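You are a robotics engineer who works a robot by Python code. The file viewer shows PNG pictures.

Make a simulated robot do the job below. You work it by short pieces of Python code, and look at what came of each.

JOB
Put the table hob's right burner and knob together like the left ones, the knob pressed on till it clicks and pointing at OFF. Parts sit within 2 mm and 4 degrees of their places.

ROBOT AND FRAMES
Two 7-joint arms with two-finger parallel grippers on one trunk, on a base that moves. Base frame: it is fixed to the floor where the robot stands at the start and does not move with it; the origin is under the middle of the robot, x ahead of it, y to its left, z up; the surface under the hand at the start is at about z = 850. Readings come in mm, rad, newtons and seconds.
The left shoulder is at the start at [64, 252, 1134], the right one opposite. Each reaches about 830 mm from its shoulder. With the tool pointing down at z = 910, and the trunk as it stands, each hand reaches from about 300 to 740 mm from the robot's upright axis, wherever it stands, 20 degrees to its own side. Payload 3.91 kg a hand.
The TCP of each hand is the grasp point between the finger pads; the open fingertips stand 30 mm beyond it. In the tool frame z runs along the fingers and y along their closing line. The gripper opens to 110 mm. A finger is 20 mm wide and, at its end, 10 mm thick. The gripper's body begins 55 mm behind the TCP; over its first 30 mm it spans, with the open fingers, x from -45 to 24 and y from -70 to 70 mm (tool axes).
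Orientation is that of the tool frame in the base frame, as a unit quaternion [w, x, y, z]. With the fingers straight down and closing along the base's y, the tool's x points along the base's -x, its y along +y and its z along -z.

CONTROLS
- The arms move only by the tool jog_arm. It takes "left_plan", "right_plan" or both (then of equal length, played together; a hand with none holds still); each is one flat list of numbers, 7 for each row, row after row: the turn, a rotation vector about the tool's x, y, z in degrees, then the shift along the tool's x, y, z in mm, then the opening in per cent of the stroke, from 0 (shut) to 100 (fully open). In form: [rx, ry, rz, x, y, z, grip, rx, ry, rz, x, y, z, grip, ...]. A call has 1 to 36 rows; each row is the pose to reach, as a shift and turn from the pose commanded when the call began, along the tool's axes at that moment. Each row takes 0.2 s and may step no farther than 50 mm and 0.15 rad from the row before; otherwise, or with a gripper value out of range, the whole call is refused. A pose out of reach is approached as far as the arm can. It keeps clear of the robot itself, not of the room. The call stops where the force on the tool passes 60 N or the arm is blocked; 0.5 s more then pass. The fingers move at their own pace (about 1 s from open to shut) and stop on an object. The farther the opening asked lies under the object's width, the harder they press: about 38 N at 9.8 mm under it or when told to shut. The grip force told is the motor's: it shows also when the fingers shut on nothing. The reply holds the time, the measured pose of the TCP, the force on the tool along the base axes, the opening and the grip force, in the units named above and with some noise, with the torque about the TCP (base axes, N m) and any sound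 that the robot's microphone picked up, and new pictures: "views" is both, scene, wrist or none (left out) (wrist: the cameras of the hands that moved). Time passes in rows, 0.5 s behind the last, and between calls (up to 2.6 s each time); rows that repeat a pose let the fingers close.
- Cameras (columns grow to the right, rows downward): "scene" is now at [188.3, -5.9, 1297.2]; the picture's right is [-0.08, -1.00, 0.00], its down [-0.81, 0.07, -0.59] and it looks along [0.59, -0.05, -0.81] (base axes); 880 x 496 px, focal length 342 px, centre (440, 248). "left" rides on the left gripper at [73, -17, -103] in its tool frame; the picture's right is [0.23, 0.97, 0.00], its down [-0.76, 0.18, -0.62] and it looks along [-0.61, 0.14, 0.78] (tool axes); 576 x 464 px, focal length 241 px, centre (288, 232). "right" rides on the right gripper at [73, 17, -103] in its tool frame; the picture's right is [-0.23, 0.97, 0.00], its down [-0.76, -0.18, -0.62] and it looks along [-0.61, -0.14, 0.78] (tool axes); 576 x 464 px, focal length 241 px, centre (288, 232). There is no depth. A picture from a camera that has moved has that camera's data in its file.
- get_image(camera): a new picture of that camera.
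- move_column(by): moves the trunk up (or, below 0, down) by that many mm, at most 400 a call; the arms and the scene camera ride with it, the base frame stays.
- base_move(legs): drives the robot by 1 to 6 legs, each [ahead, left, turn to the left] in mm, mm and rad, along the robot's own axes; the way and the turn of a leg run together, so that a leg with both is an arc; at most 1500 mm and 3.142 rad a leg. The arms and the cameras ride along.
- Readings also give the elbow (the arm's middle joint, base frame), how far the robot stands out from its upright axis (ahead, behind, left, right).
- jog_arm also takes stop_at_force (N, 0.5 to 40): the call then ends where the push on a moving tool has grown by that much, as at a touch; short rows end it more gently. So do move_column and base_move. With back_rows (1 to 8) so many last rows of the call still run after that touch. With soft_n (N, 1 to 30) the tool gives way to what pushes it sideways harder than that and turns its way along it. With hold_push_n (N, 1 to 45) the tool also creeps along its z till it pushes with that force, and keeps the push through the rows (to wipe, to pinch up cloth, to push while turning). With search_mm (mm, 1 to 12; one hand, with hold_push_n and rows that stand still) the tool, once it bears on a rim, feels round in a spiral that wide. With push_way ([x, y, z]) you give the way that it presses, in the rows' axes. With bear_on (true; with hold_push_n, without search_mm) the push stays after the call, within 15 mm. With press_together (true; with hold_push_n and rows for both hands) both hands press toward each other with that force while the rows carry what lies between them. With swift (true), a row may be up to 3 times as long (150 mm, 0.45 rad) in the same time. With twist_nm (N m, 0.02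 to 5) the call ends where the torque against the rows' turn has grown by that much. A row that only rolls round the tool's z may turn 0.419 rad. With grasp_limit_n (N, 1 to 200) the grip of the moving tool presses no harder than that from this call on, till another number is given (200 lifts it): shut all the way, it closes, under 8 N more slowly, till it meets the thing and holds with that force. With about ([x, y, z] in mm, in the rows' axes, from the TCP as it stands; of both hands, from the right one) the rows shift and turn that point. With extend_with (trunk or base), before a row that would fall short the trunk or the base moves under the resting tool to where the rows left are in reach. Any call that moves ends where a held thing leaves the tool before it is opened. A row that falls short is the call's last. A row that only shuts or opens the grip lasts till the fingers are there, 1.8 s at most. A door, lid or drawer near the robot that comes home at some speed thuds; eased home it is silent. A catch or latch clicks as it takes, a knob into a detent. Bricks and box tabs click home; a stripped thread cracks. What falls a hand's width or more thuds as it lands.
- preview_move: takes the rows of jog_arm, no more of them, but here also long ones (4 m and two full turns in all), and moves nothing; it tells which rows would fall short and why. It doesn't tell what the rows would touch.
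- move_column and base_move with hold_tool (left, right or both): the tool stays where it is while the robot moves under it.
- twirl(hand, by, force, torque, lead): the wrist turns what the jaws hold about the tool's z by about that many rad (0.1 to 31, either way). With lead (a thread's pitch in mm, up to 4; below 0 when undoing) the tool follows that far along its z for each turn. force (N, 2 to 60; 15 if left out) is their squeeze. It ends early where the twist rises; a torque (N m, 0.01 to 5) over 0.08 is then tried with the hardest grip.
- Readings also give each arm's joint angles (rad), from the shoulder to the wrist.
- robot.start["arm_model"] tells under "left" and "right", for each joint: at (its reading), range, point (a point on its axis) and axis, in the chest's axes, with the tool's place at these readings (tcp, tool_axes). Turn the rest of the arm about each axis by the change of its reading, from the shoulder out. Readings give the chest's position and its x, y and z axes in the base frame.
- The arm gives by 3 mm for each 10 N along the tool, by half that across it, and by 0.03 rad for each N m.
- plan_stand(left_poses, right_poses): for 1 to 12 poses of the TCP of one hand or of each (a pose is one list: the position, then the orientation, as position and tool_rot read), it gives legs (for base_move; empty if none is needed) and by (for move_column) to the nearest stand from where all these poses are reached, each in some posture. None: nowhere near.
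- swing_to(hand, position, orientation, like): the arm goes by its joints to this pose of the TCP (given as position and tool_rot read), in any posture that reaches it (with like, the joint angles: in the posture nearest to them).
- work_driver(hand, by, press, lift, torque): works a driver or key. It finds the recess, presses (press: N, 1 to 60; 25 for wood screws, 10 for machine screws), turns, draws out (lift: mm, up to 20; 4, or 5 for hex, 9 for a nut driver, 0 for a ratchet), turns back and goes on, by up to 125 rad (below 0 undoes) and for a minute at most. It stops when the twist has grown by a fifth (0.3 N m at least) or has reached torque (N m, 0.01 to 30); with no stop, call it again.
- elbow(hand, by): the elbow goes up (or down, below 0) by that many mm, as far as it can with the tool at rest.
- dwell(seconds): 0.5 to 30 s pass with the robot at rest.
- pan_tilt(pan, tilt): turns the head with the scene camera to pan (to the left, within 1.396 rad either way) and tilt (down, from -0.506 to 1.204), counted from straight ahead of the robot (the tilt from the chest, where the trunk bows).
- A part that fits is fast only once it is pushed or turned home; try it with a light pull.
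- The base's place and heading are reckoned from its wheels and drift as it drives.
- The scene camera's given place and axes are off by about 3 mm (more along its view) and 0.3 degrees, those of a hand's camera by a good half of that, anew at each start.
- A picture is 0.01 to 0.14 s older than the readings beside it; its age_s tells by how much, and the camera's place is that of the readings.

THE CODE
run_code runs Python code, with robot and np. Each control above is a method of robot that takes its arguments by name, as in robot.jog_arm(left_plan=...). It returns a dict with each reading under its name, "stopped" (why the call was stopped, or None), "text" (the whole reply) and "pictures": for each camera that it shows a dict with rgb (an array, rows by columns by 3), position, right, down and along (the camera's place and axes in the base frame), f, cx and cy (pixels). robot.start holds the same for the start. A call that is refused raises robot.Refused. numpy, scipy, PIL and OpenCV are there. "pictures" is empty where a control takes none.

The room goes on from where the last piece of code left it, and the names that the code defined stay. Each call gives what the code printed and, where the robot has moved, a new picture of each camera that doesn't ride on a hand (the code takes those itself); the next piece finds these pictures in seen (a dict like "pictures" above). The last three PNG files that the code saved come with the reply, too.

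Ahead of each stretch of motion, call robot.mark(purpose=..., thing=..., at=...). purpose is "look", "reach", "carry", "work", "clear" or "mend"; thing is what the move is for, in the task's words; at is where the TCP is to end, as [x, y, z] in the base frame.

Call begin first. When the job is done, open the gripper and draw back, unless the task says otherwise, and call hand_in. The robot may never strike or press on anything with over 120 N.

Request:
begin()

```text
The code runs in /workdir/runs/start0.
clock: 0.0
left_position: [371.5, 222.8, 1126.4]
left_tool_rot: [0.0, -0.001, 1.0, 0.0]
left_wrist_force: [0.2, -0.2, 0.3]
left_moment: [0.03, -0.02, -0.05]
left_grip_width: 110.3
left_grasp_force: 0.0
left_joint angles: [2.281, 0.899, -1.216, 2.152, 2.014, -1.923, 1.363]
left_elbow: [285.4, 497.9, 1197.3]
right_position: [414.0, -122.7, 1178.1]
right_tool_rot: [0.0, 0.001, 1.0, 0.001]
right_wrist_force: [-0.2, -0.3, -0.4]
right_moment: [-0.02, 0.05, 0.0]
right_grip_width: 109.9
right_grasp_force: 0.0
right_joint angles: [2.318, 0.515, -1.169, 1.822, -1.171, 2.007, -1.691]
right_elbow: [353.7, -392.0, 1228.2]
trunk travel left (down, up): [-397.0, 117.0]
robot x, y, heading: [-0.4, -1.6, -0.002]
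stands out: [463.0, 292.0, 567.0, 464.0]
chest position: [47.4, -1.3, 1142.6]
chest axes: [[0.8905, 0.0, -0.455], [0.0, 1.0, 0.0], [0.455, 0.0, 0.8905]]
head pan, tilt: [-0.08, 0.942]
at 0 s; pictures: scene
```

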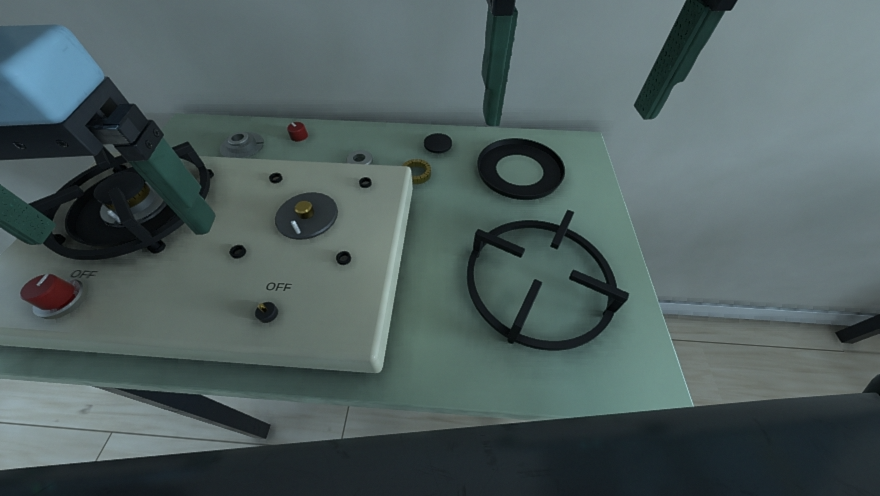

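```python
from PIL import Image
import cv2
print(robot.start.keys())
for k,v in robot.start.items():
    if k not in('pictures','text'): print(k,v)
P={}
for c in ['scene','left','right']:
    r=robot.get_image(camera=c)
    p=r['pictures'][c]; P[c]=p
    print(c,{k:v for k,v in p.items() if k!='rgb'})
    im=Image.fromarray(p['rgb']); im.resize((im.width*2,im.height*2),Image.LANCZOS).save(f'{c}.png')
```

```text
dict_keys(['stopped', 'text', 'clock', 'left_position', 'left_tool_rot', 'left_wrist_force', 'left_moment', 'left_grip_width', 'left_grasp_force', 'left_joint angles', 'left_elbow', 'right_position', 'right_tool_rot', 'right_wrist_force', 'right_moment', 'right_grip_width', 'right_grasp_force', 'right_joint angles', 'right_elbow', 'trunk travel left (down, up)', 'robot x, y, heading', 'stands out', 'chest position', 'chest axes', 'head pan, tilt', 'pictures', 'arm_model'])
stopped None
clock 0.0
left_position [371.5, 222.8, 1126.4]
left_tool_rot [0.0, -0.001, 1.0, 0.0]
left_wrist_force [0.2, -0.2, 0.3]
left_moment [0.03, -0.02, -0.05]
left_grip_width 110.3
left_grasp_force 0.0
left_joint angles [2.281, 0.899, -1.216, 2.152, 2.014, -1.923, 1.363]
left_elbow [285.4, 497.9, 1197.3]
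right_position [414.0, -122.7, 1178.1]
right_tool_rot [0.0, 0.001, 1.0, 0.001]
right_wrist_force [-0.2, -0.3, -0.4]
right_moment [-0.02, 0.05, 0.0]
right_grip_width 109.9
right_grasp_force 0.0
right_joint angles [2.318, 0.515, -1.169, 1.822, -1.171, 2.007, -1.691]
right_elbow [353.7, -392.0, 1228.2]
trunk travel left (down, up) [-397.0, 117.0]
robot x, y, heading [-0.4, -1.6, -0.002]
stands out [463.0, 292.0, 567.0, 464.0]
chest position [47.4, -1.3, 1142.6]
chest axes [[0.8905, 0.0, -0.455], [0.0, 1.0, 0.0], [0.455, 0.0, 0.8905]]
head pan, tilt [-0.08, 0.942]
arm_model {'left': {'at': [2.2808, 0.89815, -1.21615, 2.15199, 2.01411, -1.92388, 1.36223], 'range': [[-1.15192, 2.96706], [-0.40143, 2.56563], [-2.56563, 2.56563], [0.03491, 2.51327], [-2.86234, 2.86234], [-2.00713, 2.00713], [-3.00197, 3.00197]], 'point': [[20.0, 182.0, 0.0], [20.0, 252.0, 0.0], [67.2, 330.1, 40.5], [187.1, 494.8, 157.4], [206.0, 414.6, 218.8], [209.4, 222.9, 301.7], [234.5, 222.9, 252.7]], 'axis': [[0.0, -1.0, 0.0], [-0.6519, 0.0, 0.7583], [-0.4724, -0.7822, -0.4061], [0.8173, -0.2163, -0.5341], [-0.0164, 0.9178, -0.3968], [-0.8709, -0.2081, -0.4453], [-0.4553, 0.0001, 0.8903]], 'slides': [False, False, False, False, False, False, False], 'tcp': [295.9, 222.8, 132.5], 'tool_axes': [[-0.8903, -0.0011, -0.4553], [-0.0009, 1.0, -0.0006], [0.4553, -0.0001, -0.8903]]}, 'right': {'at': [2.31797, 0.51452, -1.16972, 1.8223, -1.17024, 2.00678, -1.6914], 'range': [[-1.15192, 2.96706], [-0.40143, 2.56563], [-2.56563, 2.56563], [0.03491, 2.51327], [-2.86234, 2.86234], [-2.00713, 2.00713], [-3.00197, 3.00197]], 'point': [[20.0, -182.0, 0.0], [20.0, -252.0, 0.0], [83.8, -301.1, 59.1], [234.5, -391.8, 214.7], [244.4, -311.7, 278.5], [224.7, -124.0, 368.0], [249.8, -123.9, 319.0]], 'axis': [[0.0, -1.0, 0.0], [0.6796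, 0.0, -0.7336], [0.6386, -0.4922, 0.5916], [-0.7666, -0.3399, 0.5447], [-0.094, 0.8987, 0.4285], [-0.8838, 0.1228, -0.4514], [0.4551, 0.0023, -0.8904]], 'slides': [False, False, False, False, False, False, False], 'tcp': [311.2, -123.6, 198.8], 'tool_axes': [[-0.8904, 0.0026, -0.4551], [0.0013, 1.0, 0.0032], [0.4551, 0.0023, -0.8904]]}}
scene {'position': array([ 188.3,   -5.9, 1297.2]), 'right': array([-0.0806, -0.9967,  0.    ]), 'down': array([-0.8061,  0.0652, -0.5882]), 'along': array([ 0.5863, -0.0474, -0.8087]), 'f': 341.8, 'cx': 440.0, 'cy': 248.0, 'age_s': 0.037}
left {'position': array([ 298.3,  205.4, 1230.1]), 'right': array([-2.286e-01,  9.735e-01, -5.000e-04]), 'down': array([0.7605, 0.1788, 0.6242]), 'along': array([ 0.6078,  0.1424, -0.7813]), 'f': 241.1, 'cx': 288.0, 'cy': 232.0, 'age_s': 0.047}
right {'position': array([ 343.1, -107.7, 1282.2]), 'right': array([0.2289, 0.9734, 0.0042]), 'down': array([ 0.7612, -0.1816,  0.6227]), 'along': array([ 0.6068, -0.1393, -0.7825]), 'f': 241.1, 'cx': 288.0, 'cy': 232.0, 'age_s': 0.04}
at 0 s; pictures: scene.png, left.png, right.png
```

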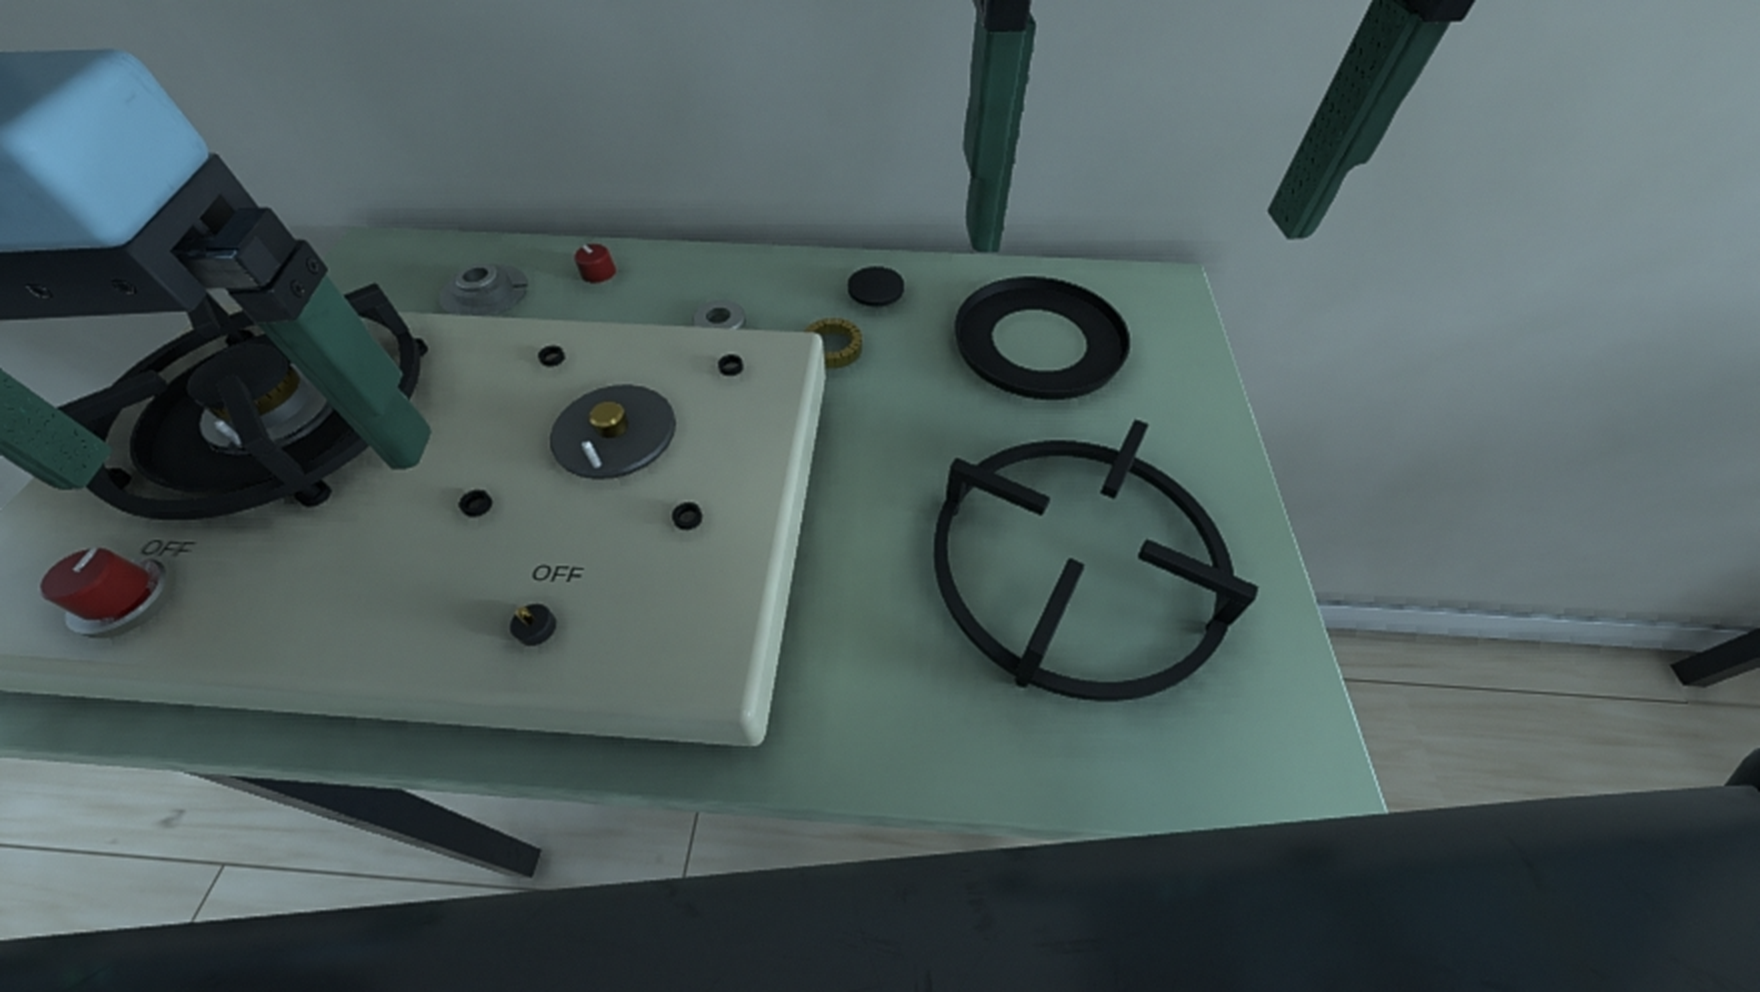

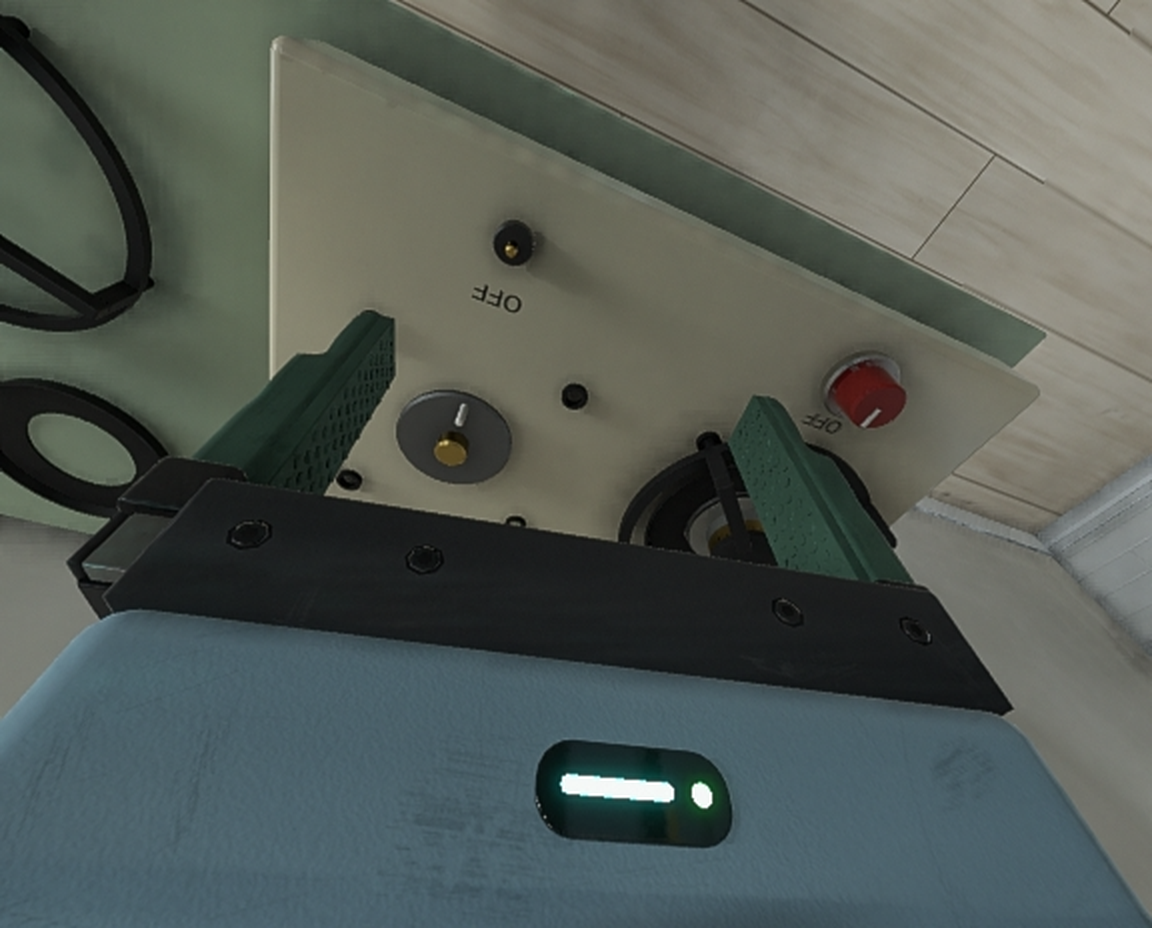

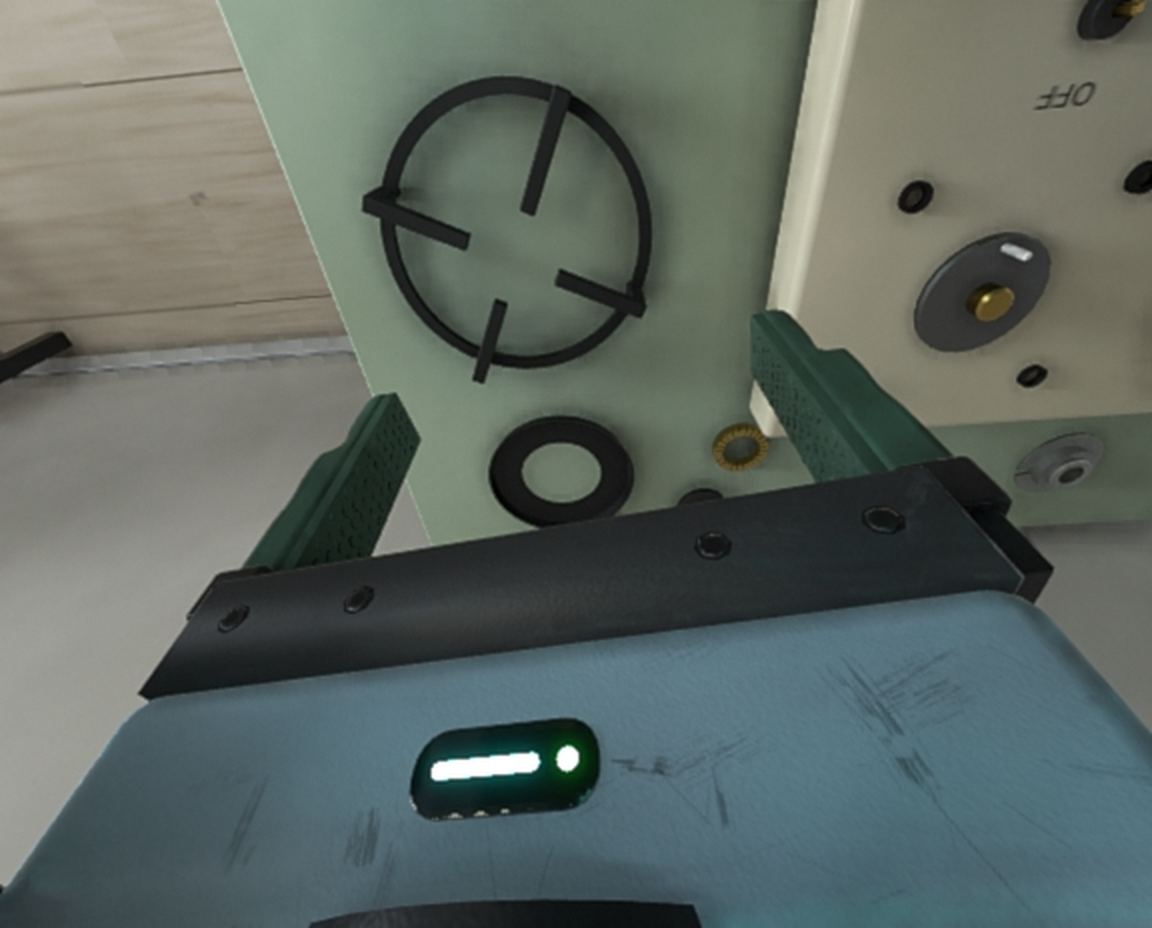

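```python
def grab(c,n=6):
    ps=[robot.get_image(camera=c)['pictures'][c] for _ in range(n)]
    p=dict(ps[-1]); p['rgb']=np.mean([q['rgb'].astype(float) for q in ps],0)
    for k in('position','right','down','along'): p[k]=np.mean([np.array(q[k],float) for q in ps],0)
    return p
def crop(p,x0,y0,x1,y1,s=6,gam=0.7,grid=0):
    a=np.clip(p['rgb'][y0:y1,x0:x1].astype(float)/255,0,1)**gam*255
    a=cv2.resize(a.astype(np.uint8),None,fx=s,fy=s,interpolation=cv2.INTER_CUBIC)
    if grid:
        for x in range((x0//grid+1)*grid,x1,grid):
            X=int((x-x0+.5)*s); cv2.line(a,(X,0),(X,8),(255,255,0),1); cv2.putText(a,str(x),(X-12,20),0,0.4,(255,255,0))
        for y in range((y0//grid+1)*grid,y1,grid):
            Y=int((y-y0+.5)*s); cv2.line(a,(0,Y),(8,Y),(255,255,0),1); cv2.putText(a,str(y),(10,Y+4),0,0.4,(255,255,0))
    return a
def save(a,n): Image.fromarray(np.clip(a,0,255).astype(np.uint8)).save(n)
S0=grab('scene',10);L0=grab('left',10);R0=grab('right',10)
print(robot.get_image(camera='scene').keys())
save(crop(S0,200,105,470,200,6,grid=20),'a.png')
save(crop(S0,0,130,230,330,6,0.55,grid=20),'b.png')
save(crop(S0,215,160,395,335,7,grid=20),'c.png')
```

```text
dict_keys(['stopped', 'text', 'taken', 'pictures'])
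at 0 s; pictures: a.png, b.png, c.png
```

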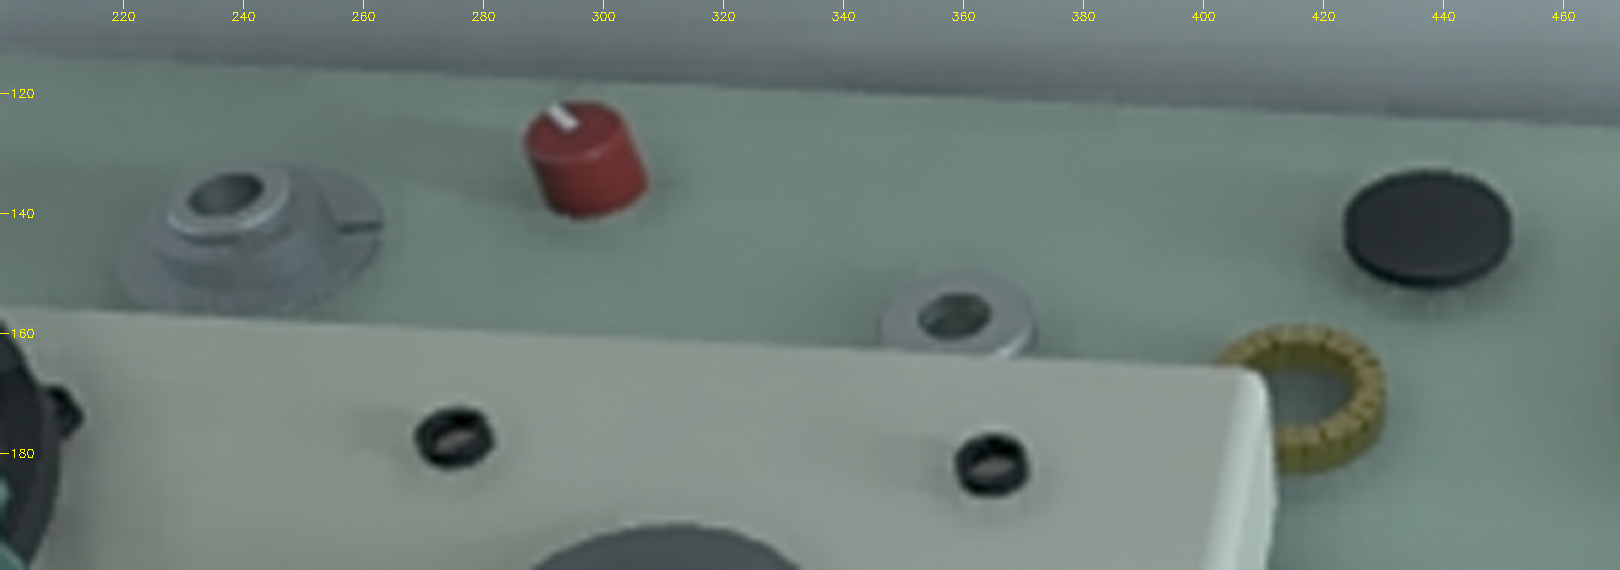

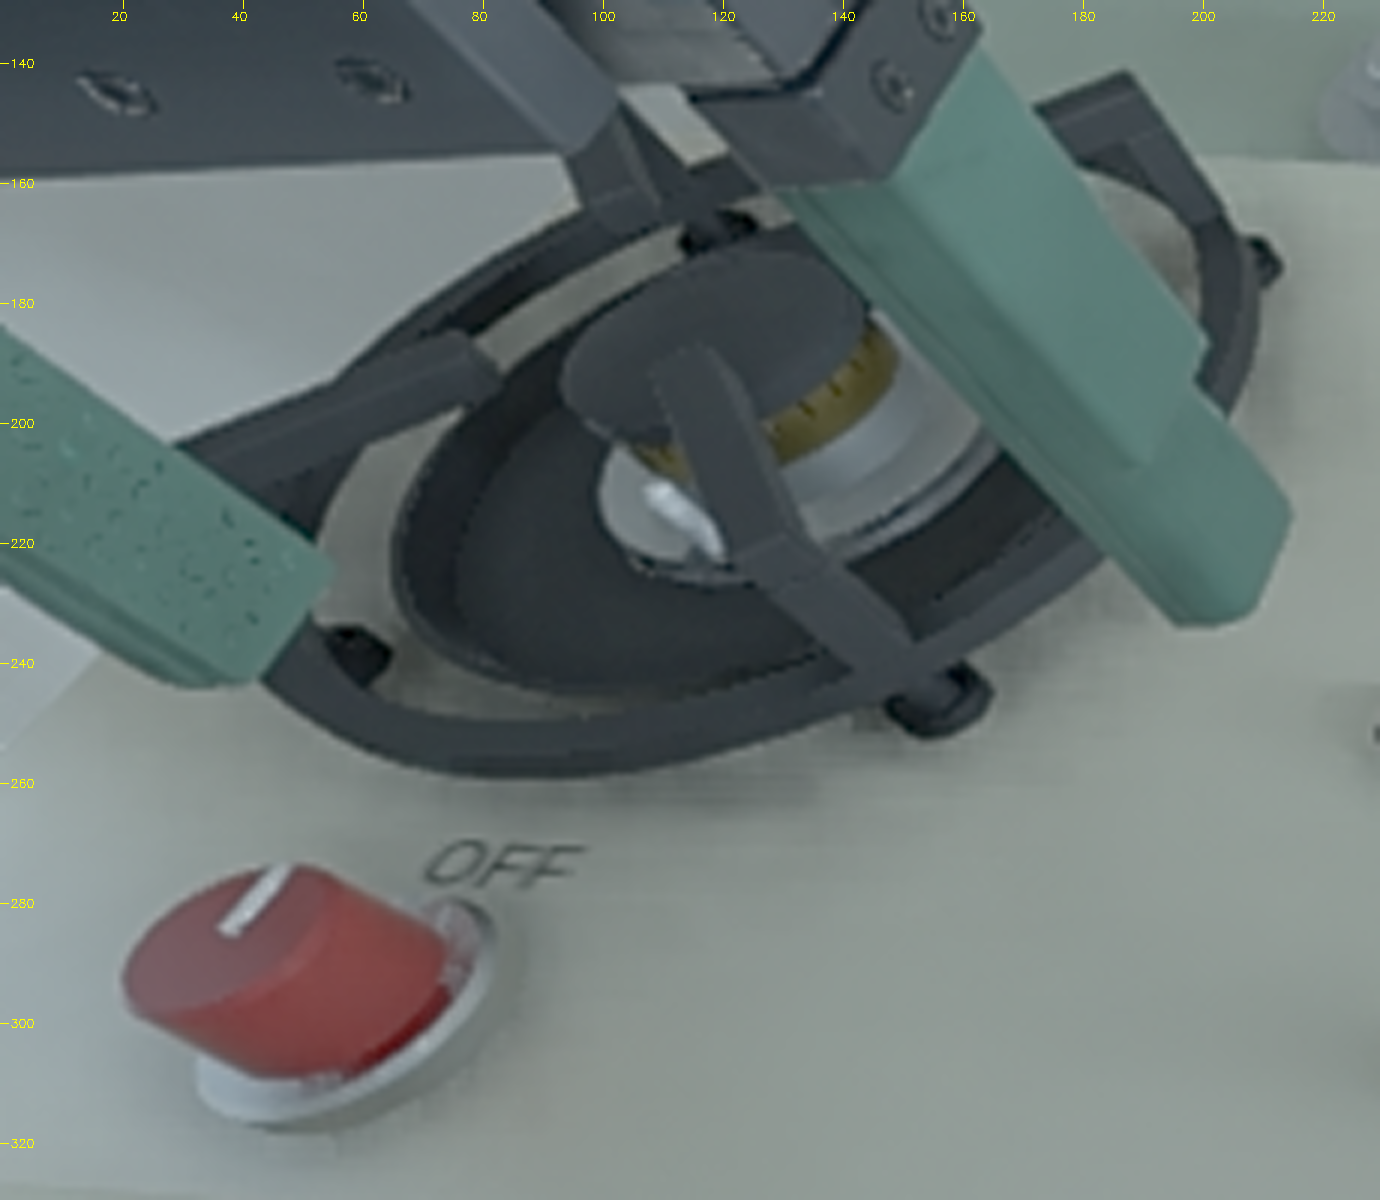

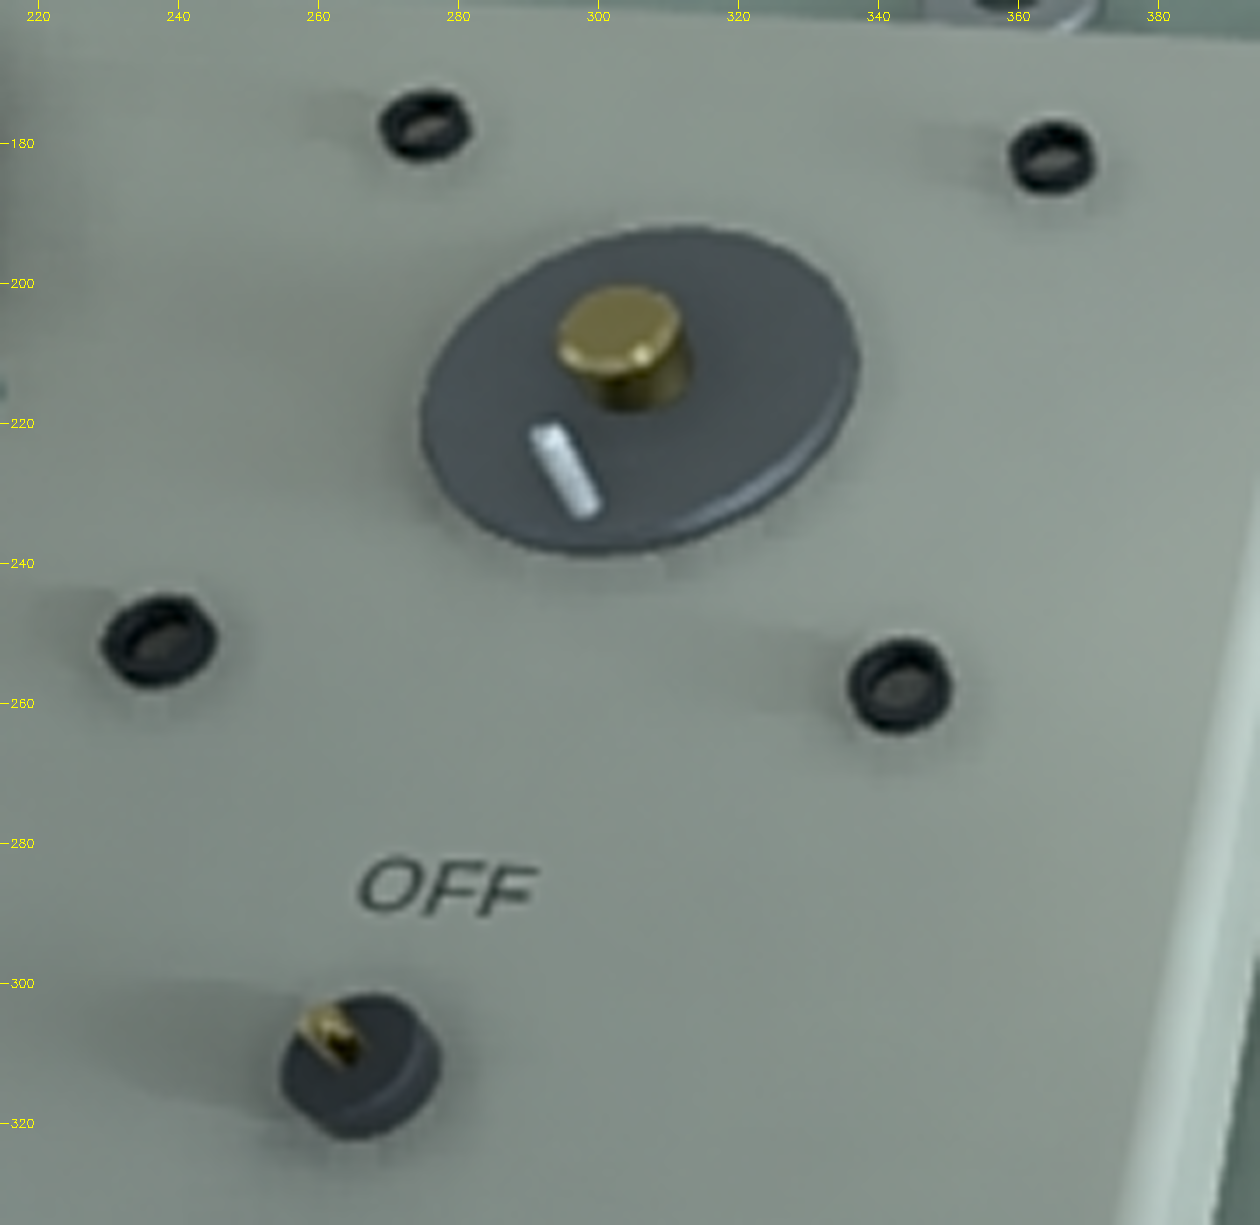

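```python
save(crop(L0,155,95,305,275,7,grid=20),'a.png')
save(crop(R0,440,0,576,260,6,grid=20),'b.png')
save(crop(L0,300,160,470,300,8,0.55,grid=20),'c.png')
```

```text
at 0 s; pictures: a.png, b.png, c.png
```

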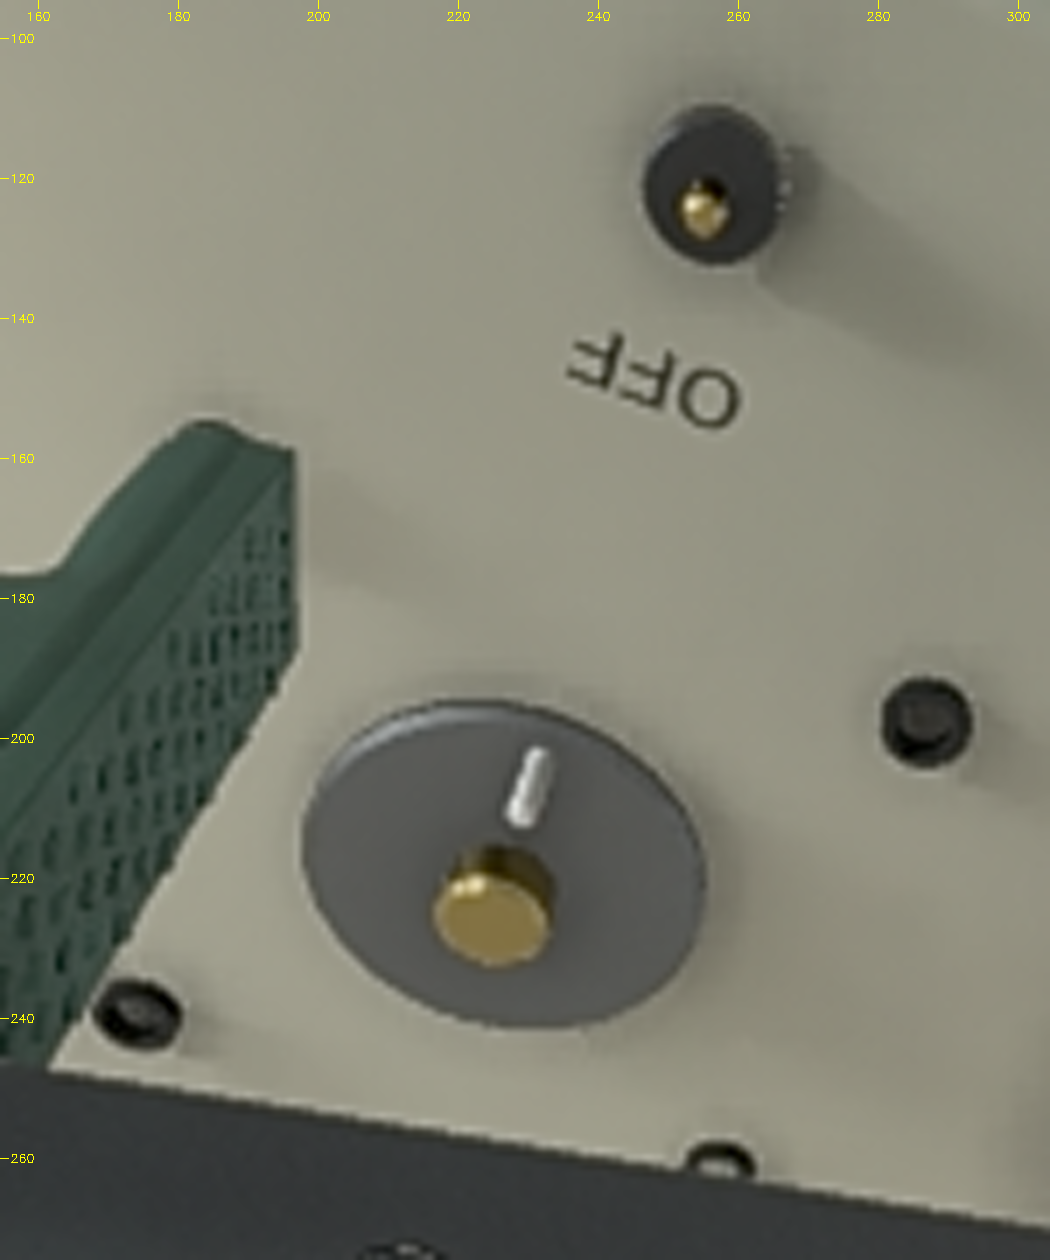

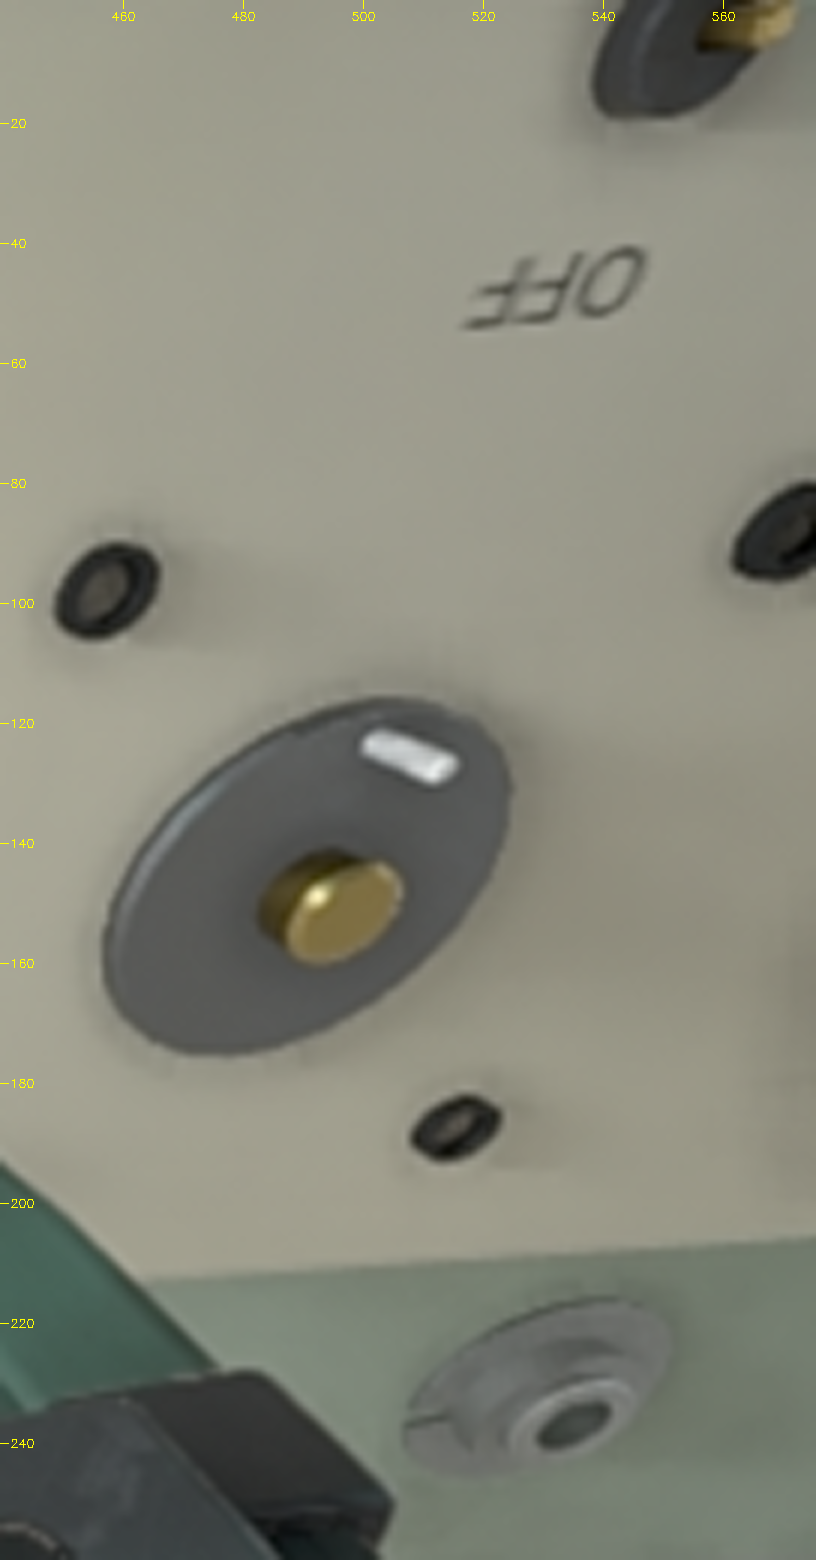

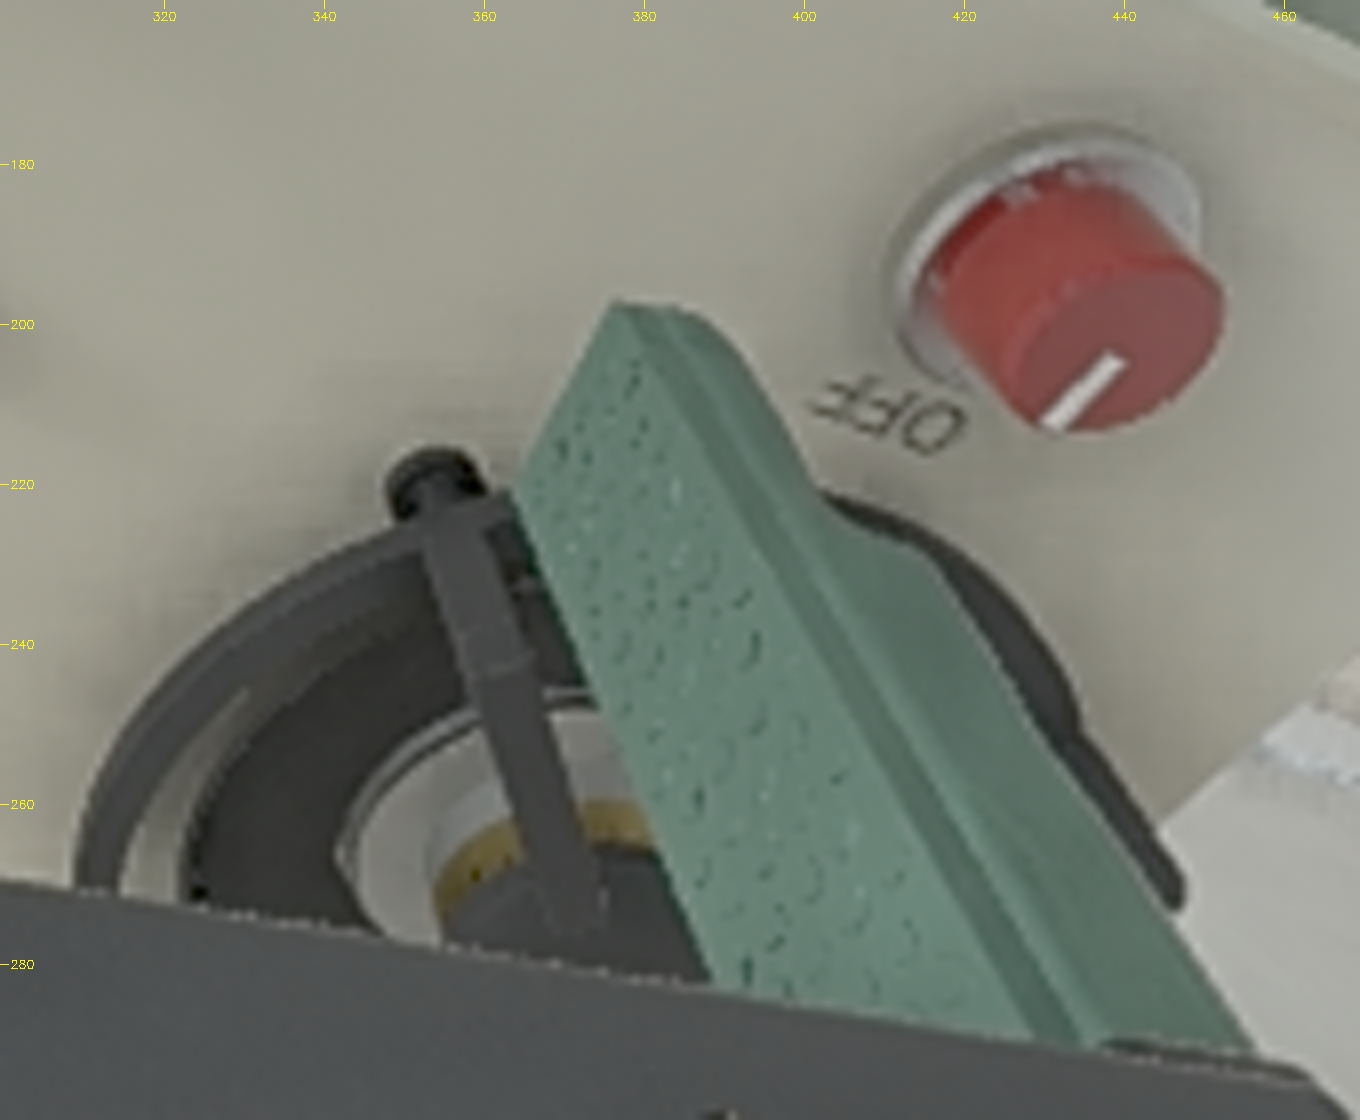

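```python
save(crop(S0,455,125,645,360,5,0.5,grid=20),'a.png')
save(crop(R0,170,25,395,270,5,0.5,grid=20),'b.png')
```

```text
at 0 s; pictures: a.png, b.png
```

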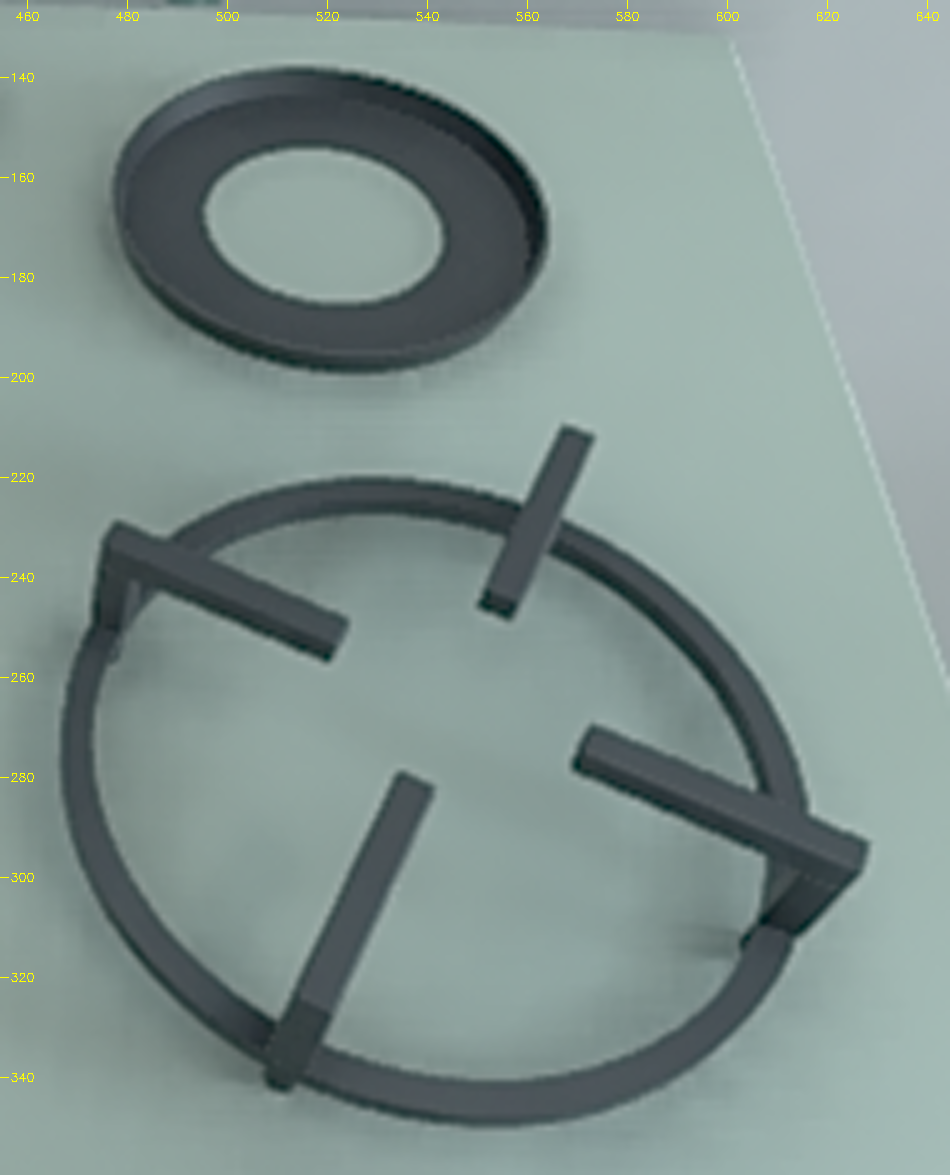

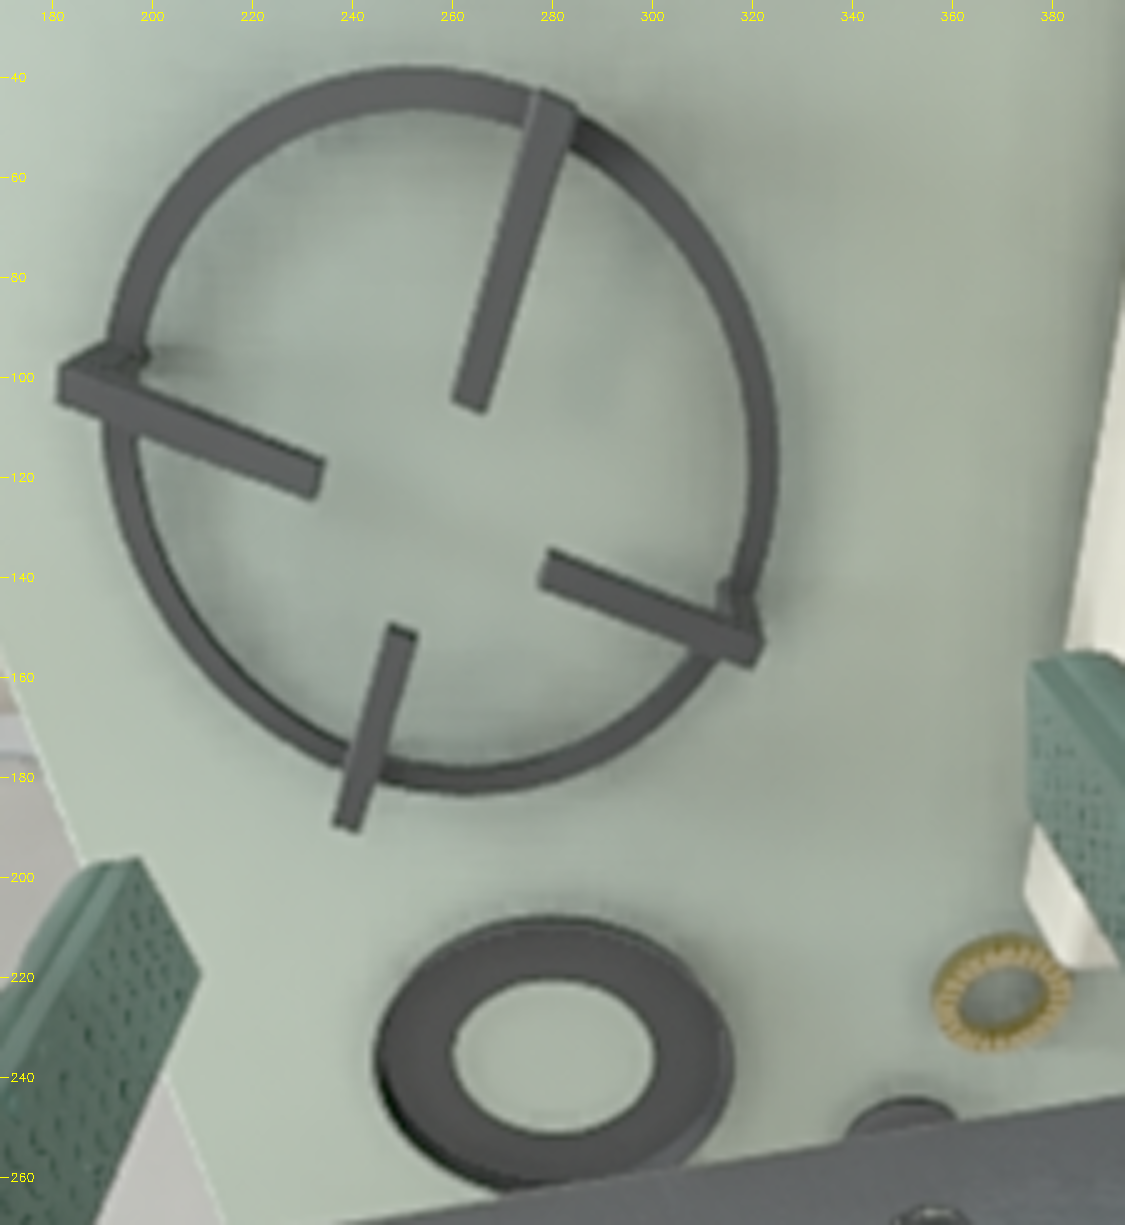

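```python
from scipy.spatial.transform import Rotation as Rot
from scipy.optimize import least_squares
np.set_printoptions(precision=2,suppress=True,linewidth=160)
def ray(p,u,v):
    d=np.array(p['along'])+np.array(p['right'])*(u-p['cx'])/p['f']+np.array(p['down'])*(v-p['cy'])/p['f']
    return np.array(p['position'],float),d/np.linalg.norm(d)
def onz(p,u,v,z):
    o,d=ray(p,u,v); return o+d*(z-o[2])/d[2]
def proj(p,X):
    d=np.asarray(X,float)-p['position']; z=d@p['along']
    return np.stack([p['cx']+p['f']*(d@p['right'])/z,p['cy']+p['f']*(d@p['down'])/z],-1)
def tri(*obs):
    A=np.zeros((3,3));b=np.zeros(3)
    for p,u,v in obs:
        o,d=ray(p,u,v);M=np.eye(3)-np.outer(d,d);A+=M;b+=M@o
    X=np.linalg.solve(A,b)
    return X,[np.round(proj(p,X)-[u,v],1) for p,u,v in obs]
def C(p,x0,y0,s): return lambda X,Y:(p,x0+X/s,y0+Y/s)
sc=C(S0,215,160,7);la=C(L0,155,95,7);rb=C(R0,440,0,6);sa=C(S0,200,105,6);sg=C(S0,455,125,5);rg=C(R0,170,25,5);sb=C(S0,0,130,6);lc=C(L0,300,160,8)
print('brass',tri(sc(620,330),la(492,920),rb(344,912)))
print('pintop',tri(sc(547,434),la(521,815),rb(441,768)))
print('pinbot',tri(sc(586,508),la(538,757),rb(377,744)))
print('spindle',tri(sc(320,1020),la(703,216)))
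print('FR',tri(sc(900,685),rb(107,590)))
print('FL',tri(sc(160,641),la(926,722)))
print('BL',tri(sc(425,126),rb(456,1128)))
print('BR',tri(sc(1052,158),la(137,1015)))
print('O',tri(sc(394,885),la(709,399),rb(610,282)))
print('base top',tri(sa(225,194),rb(574,1426)))
print('base notch',tri(sa(383,226),rb(405,1424)))
print('crown',tri(sa(1300,385),rg(1002,997)))
print('tray hole',tri(sg(324,226),rg(553,1056)))
print('grate tips',tri(sg(417,781),rg(470,405)),tri(sg(497,600),rg(402,636)),tri(sg(341,630),rg(543,574)),tri(sg(588,737),rg(316,484)))
print('grate outer',tri(sg(317,1003),rg(557,103)),tri(sg(579,431),rg(346,828)),tri(sg(112,532),rg(757,656)),tri(sg(866,857),rg(59,385)))
print('Lknob mark in',tri(sb(228,932),lc(1118,358)),'out',tri(sb(286,866),lc(1050,428)))
```

```text
brass (array([538.72, 162.49, 934.96]), [array([-0.2,  0.1]), array([-0.1, -0.3]), array([0. , 0.5])])
pintop (array([503.26, 167.69, 943.71]), [array([0.2, 0.4]), array([-0.1, -0.3]), array([0.4, 0.6])])
pinbot (array([502.85, 167.45, 922.54]), [array([-0. , -0.2]), array([ 0.1, -0.1]), array([-0.1, -0. ])])
spindle (array([382.65, 186.51, 938.17]), [array([-0.1,  0.3]), array([-0.1,  0.3])])
FR (array([454.78, 100.96, 920.72]), [array([0.4, 0.3]), array([0.5, 0.2])])
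FL (array([478.6 , 246.34, 918.5 ]), [array([-0.1,  0.2]), array([-0.1,  0.2])])
BL (array([621.19, 223.22, 919.91]), [array([0.1, 0.1]), array([0.1, 0.1])])
BR (array([599.06,  79.57, 920.69]), [array([ 0. , -0.3]), array([ 0.1, -0.2])])
O (array([420.51, 190.78, 916.63]), [array([-0.2,  0.5]), array([-0.2, -0.1]), array([0.1, 0.6])])
base top (array([808.49, 355.8 , 868.86]), [array([-0., -0.]), array([-0., -0.])])
base notch (array([814.  , 312.74, 849.23]), [array([-0., -0.]), array([-0., -0.])])
crown (array([690.75,  -2.68, 861.79]), [array([0.2, 0.2]), array([0.2, 0.2])])
tray hole (array([ 692.24, -204.87,  843.61]), [array([0.4, 0.3]), array([0.4, 0.2])])
grate tips (array([ 406.79, -154.86,  906.1 ]), [array([0.7, 0.3]), array([0.6, 0.2])]) (array([ 466.97, -195.47,  900.74]), [array([1. , 0.4]), array([0.9, 0.3])]) (array([ 457.2 , -146.45,  904.99]), [array([0.9, 0.4]), array([0.8, 0.3])]) (array([ 416.55, -204.44,  905.97]), [array([0.9, 0.3]), array([0.8, 0.2])])
grate outer (array([ 347.09, -114.62,  907.37]), [array([0.6, 0.3]), array([0.6, 0.2])]) (array([ 525.73, -236.12,  904.98]), [array([0.6, 0.2]), array([0.6, 0.1])]) (array([497.59, -86.73, 905.12]), [array([0.5, 0.3]), array([0.5, 0.2])]) (array([ 375.75, -264.76,  905.53]), [array([1. , 0.2]), array([0.9, 0.2])])
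Lknob mark in (array([425.02, 448.85, 947.03]), [array([-1.2,  0.9]), array([-1. ,  0.6])]) out (array([440.47, 446.54, 946.75]), [array([-0.7,  0.7]), array([-0.6,  0.4])])
at 0 s; pictures: none, as the robot has not moved
```

```python
def ortho(p,xc,yc,z,half,res=0.25,gam=0.6,grid=10,hy=None):
    hy=hy or half
    xs=np.arange(xc+half,xc-half,-res); ys=np.arange(yc+hy,yc-hy,-res)
    X,Y=np.meshgrid(xs,ys,indexing='ij')
    uv=proj(p,np.stack([X,Y,np.full_like(X,z)],-1))-0.5
    a=(np.clip(p['rgb'].astype(np.float32)/255,0,1)**gam*255).astype(np.float32)
    o=np.clip(cv2.remap(a,uv[...,0].astype(np.float32),uv[...,1].astype(np.float32),cv2.INTER_CUBIC),0,255).astype(np.uint8)
    if grid:
        for x in np.arange(np.ceil(xs[-1]/grid)*grid,xs[0],grid):
            r=int(round((xs[0]-x)/res)); cv2.line(o,(0,r),(8,r),(255,255,0)); cv2.putText(o,str(int(x)),(10,r+4),0,0.4,(255,255,0))
            for y in np.arange(np.ceil(ys[-1]/grid)*grid,ys[0],grid):
                c=int(round((ys[0]-y)/res)); cv2.circle(o,(c,r),1,(255,255,0),-1)
        for y in np.arange(np.ceil(ys[-1]/grid)*grid,ys[0],grid):
            c=int(round((ys[0]-y)/res)); cv2.line(o,(c,0),(c,8),(255,255,0)); cv2.putText(o,str(int(y)),(c-12,20),0,0.4,(255,255,0))
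    return o
save(ortho(S0,570,150,850,370,0.8,grid=50,hy=620),'a.png')
q=[0,0,1,0]
for lp,rp in [([[808,356,882]+q,[820,250,882]+q,[383,186,950]+q,[539,162,950]+q],None),
              (None,[[690,-150,882]+q,[770,-45,882]+q,[539,162,950]+q,[437,-176,920]+q]),
              ([[808,356,882]+q,[820,250,882]+q,[383,186,950]+q,[539,162,950]+q],[[690,-150,882]+q,[770,-45,882]+q,[539,162,950]+q,[437,-176,920]+q])]:
    kw={}
    if lp: kw['left_poses']=lp
    if rp: kw['right_poses']=rp
    try: print(robot.plan_stand(**kw))
    except Exception as e: print(e)
```

```text
{'stopped': None, 'text': 'legs: [[150.0, 300.0, 0.0], [0.0, 0.0, -0.524]]\nby: 0.0', 'legs': [[150.0, 300.0, 0.0], [0.0, 0.0, -0.524]], 'by': 0.0, 'pictures': {}}
{'stopped': None, 'text': 'legs: [[225.0, 300.0, 0.0]]\nby: 0.0', 'legs': [[225.0, 300.0, 0.0]], 'by': 0.0, 'pictures': {}}
{'stopped': None, 'text': 'legs: None\nby: None', 'legs': None, 'by': None, 'pictures': {}}
at 0 s; pictures: scene, a.png
```

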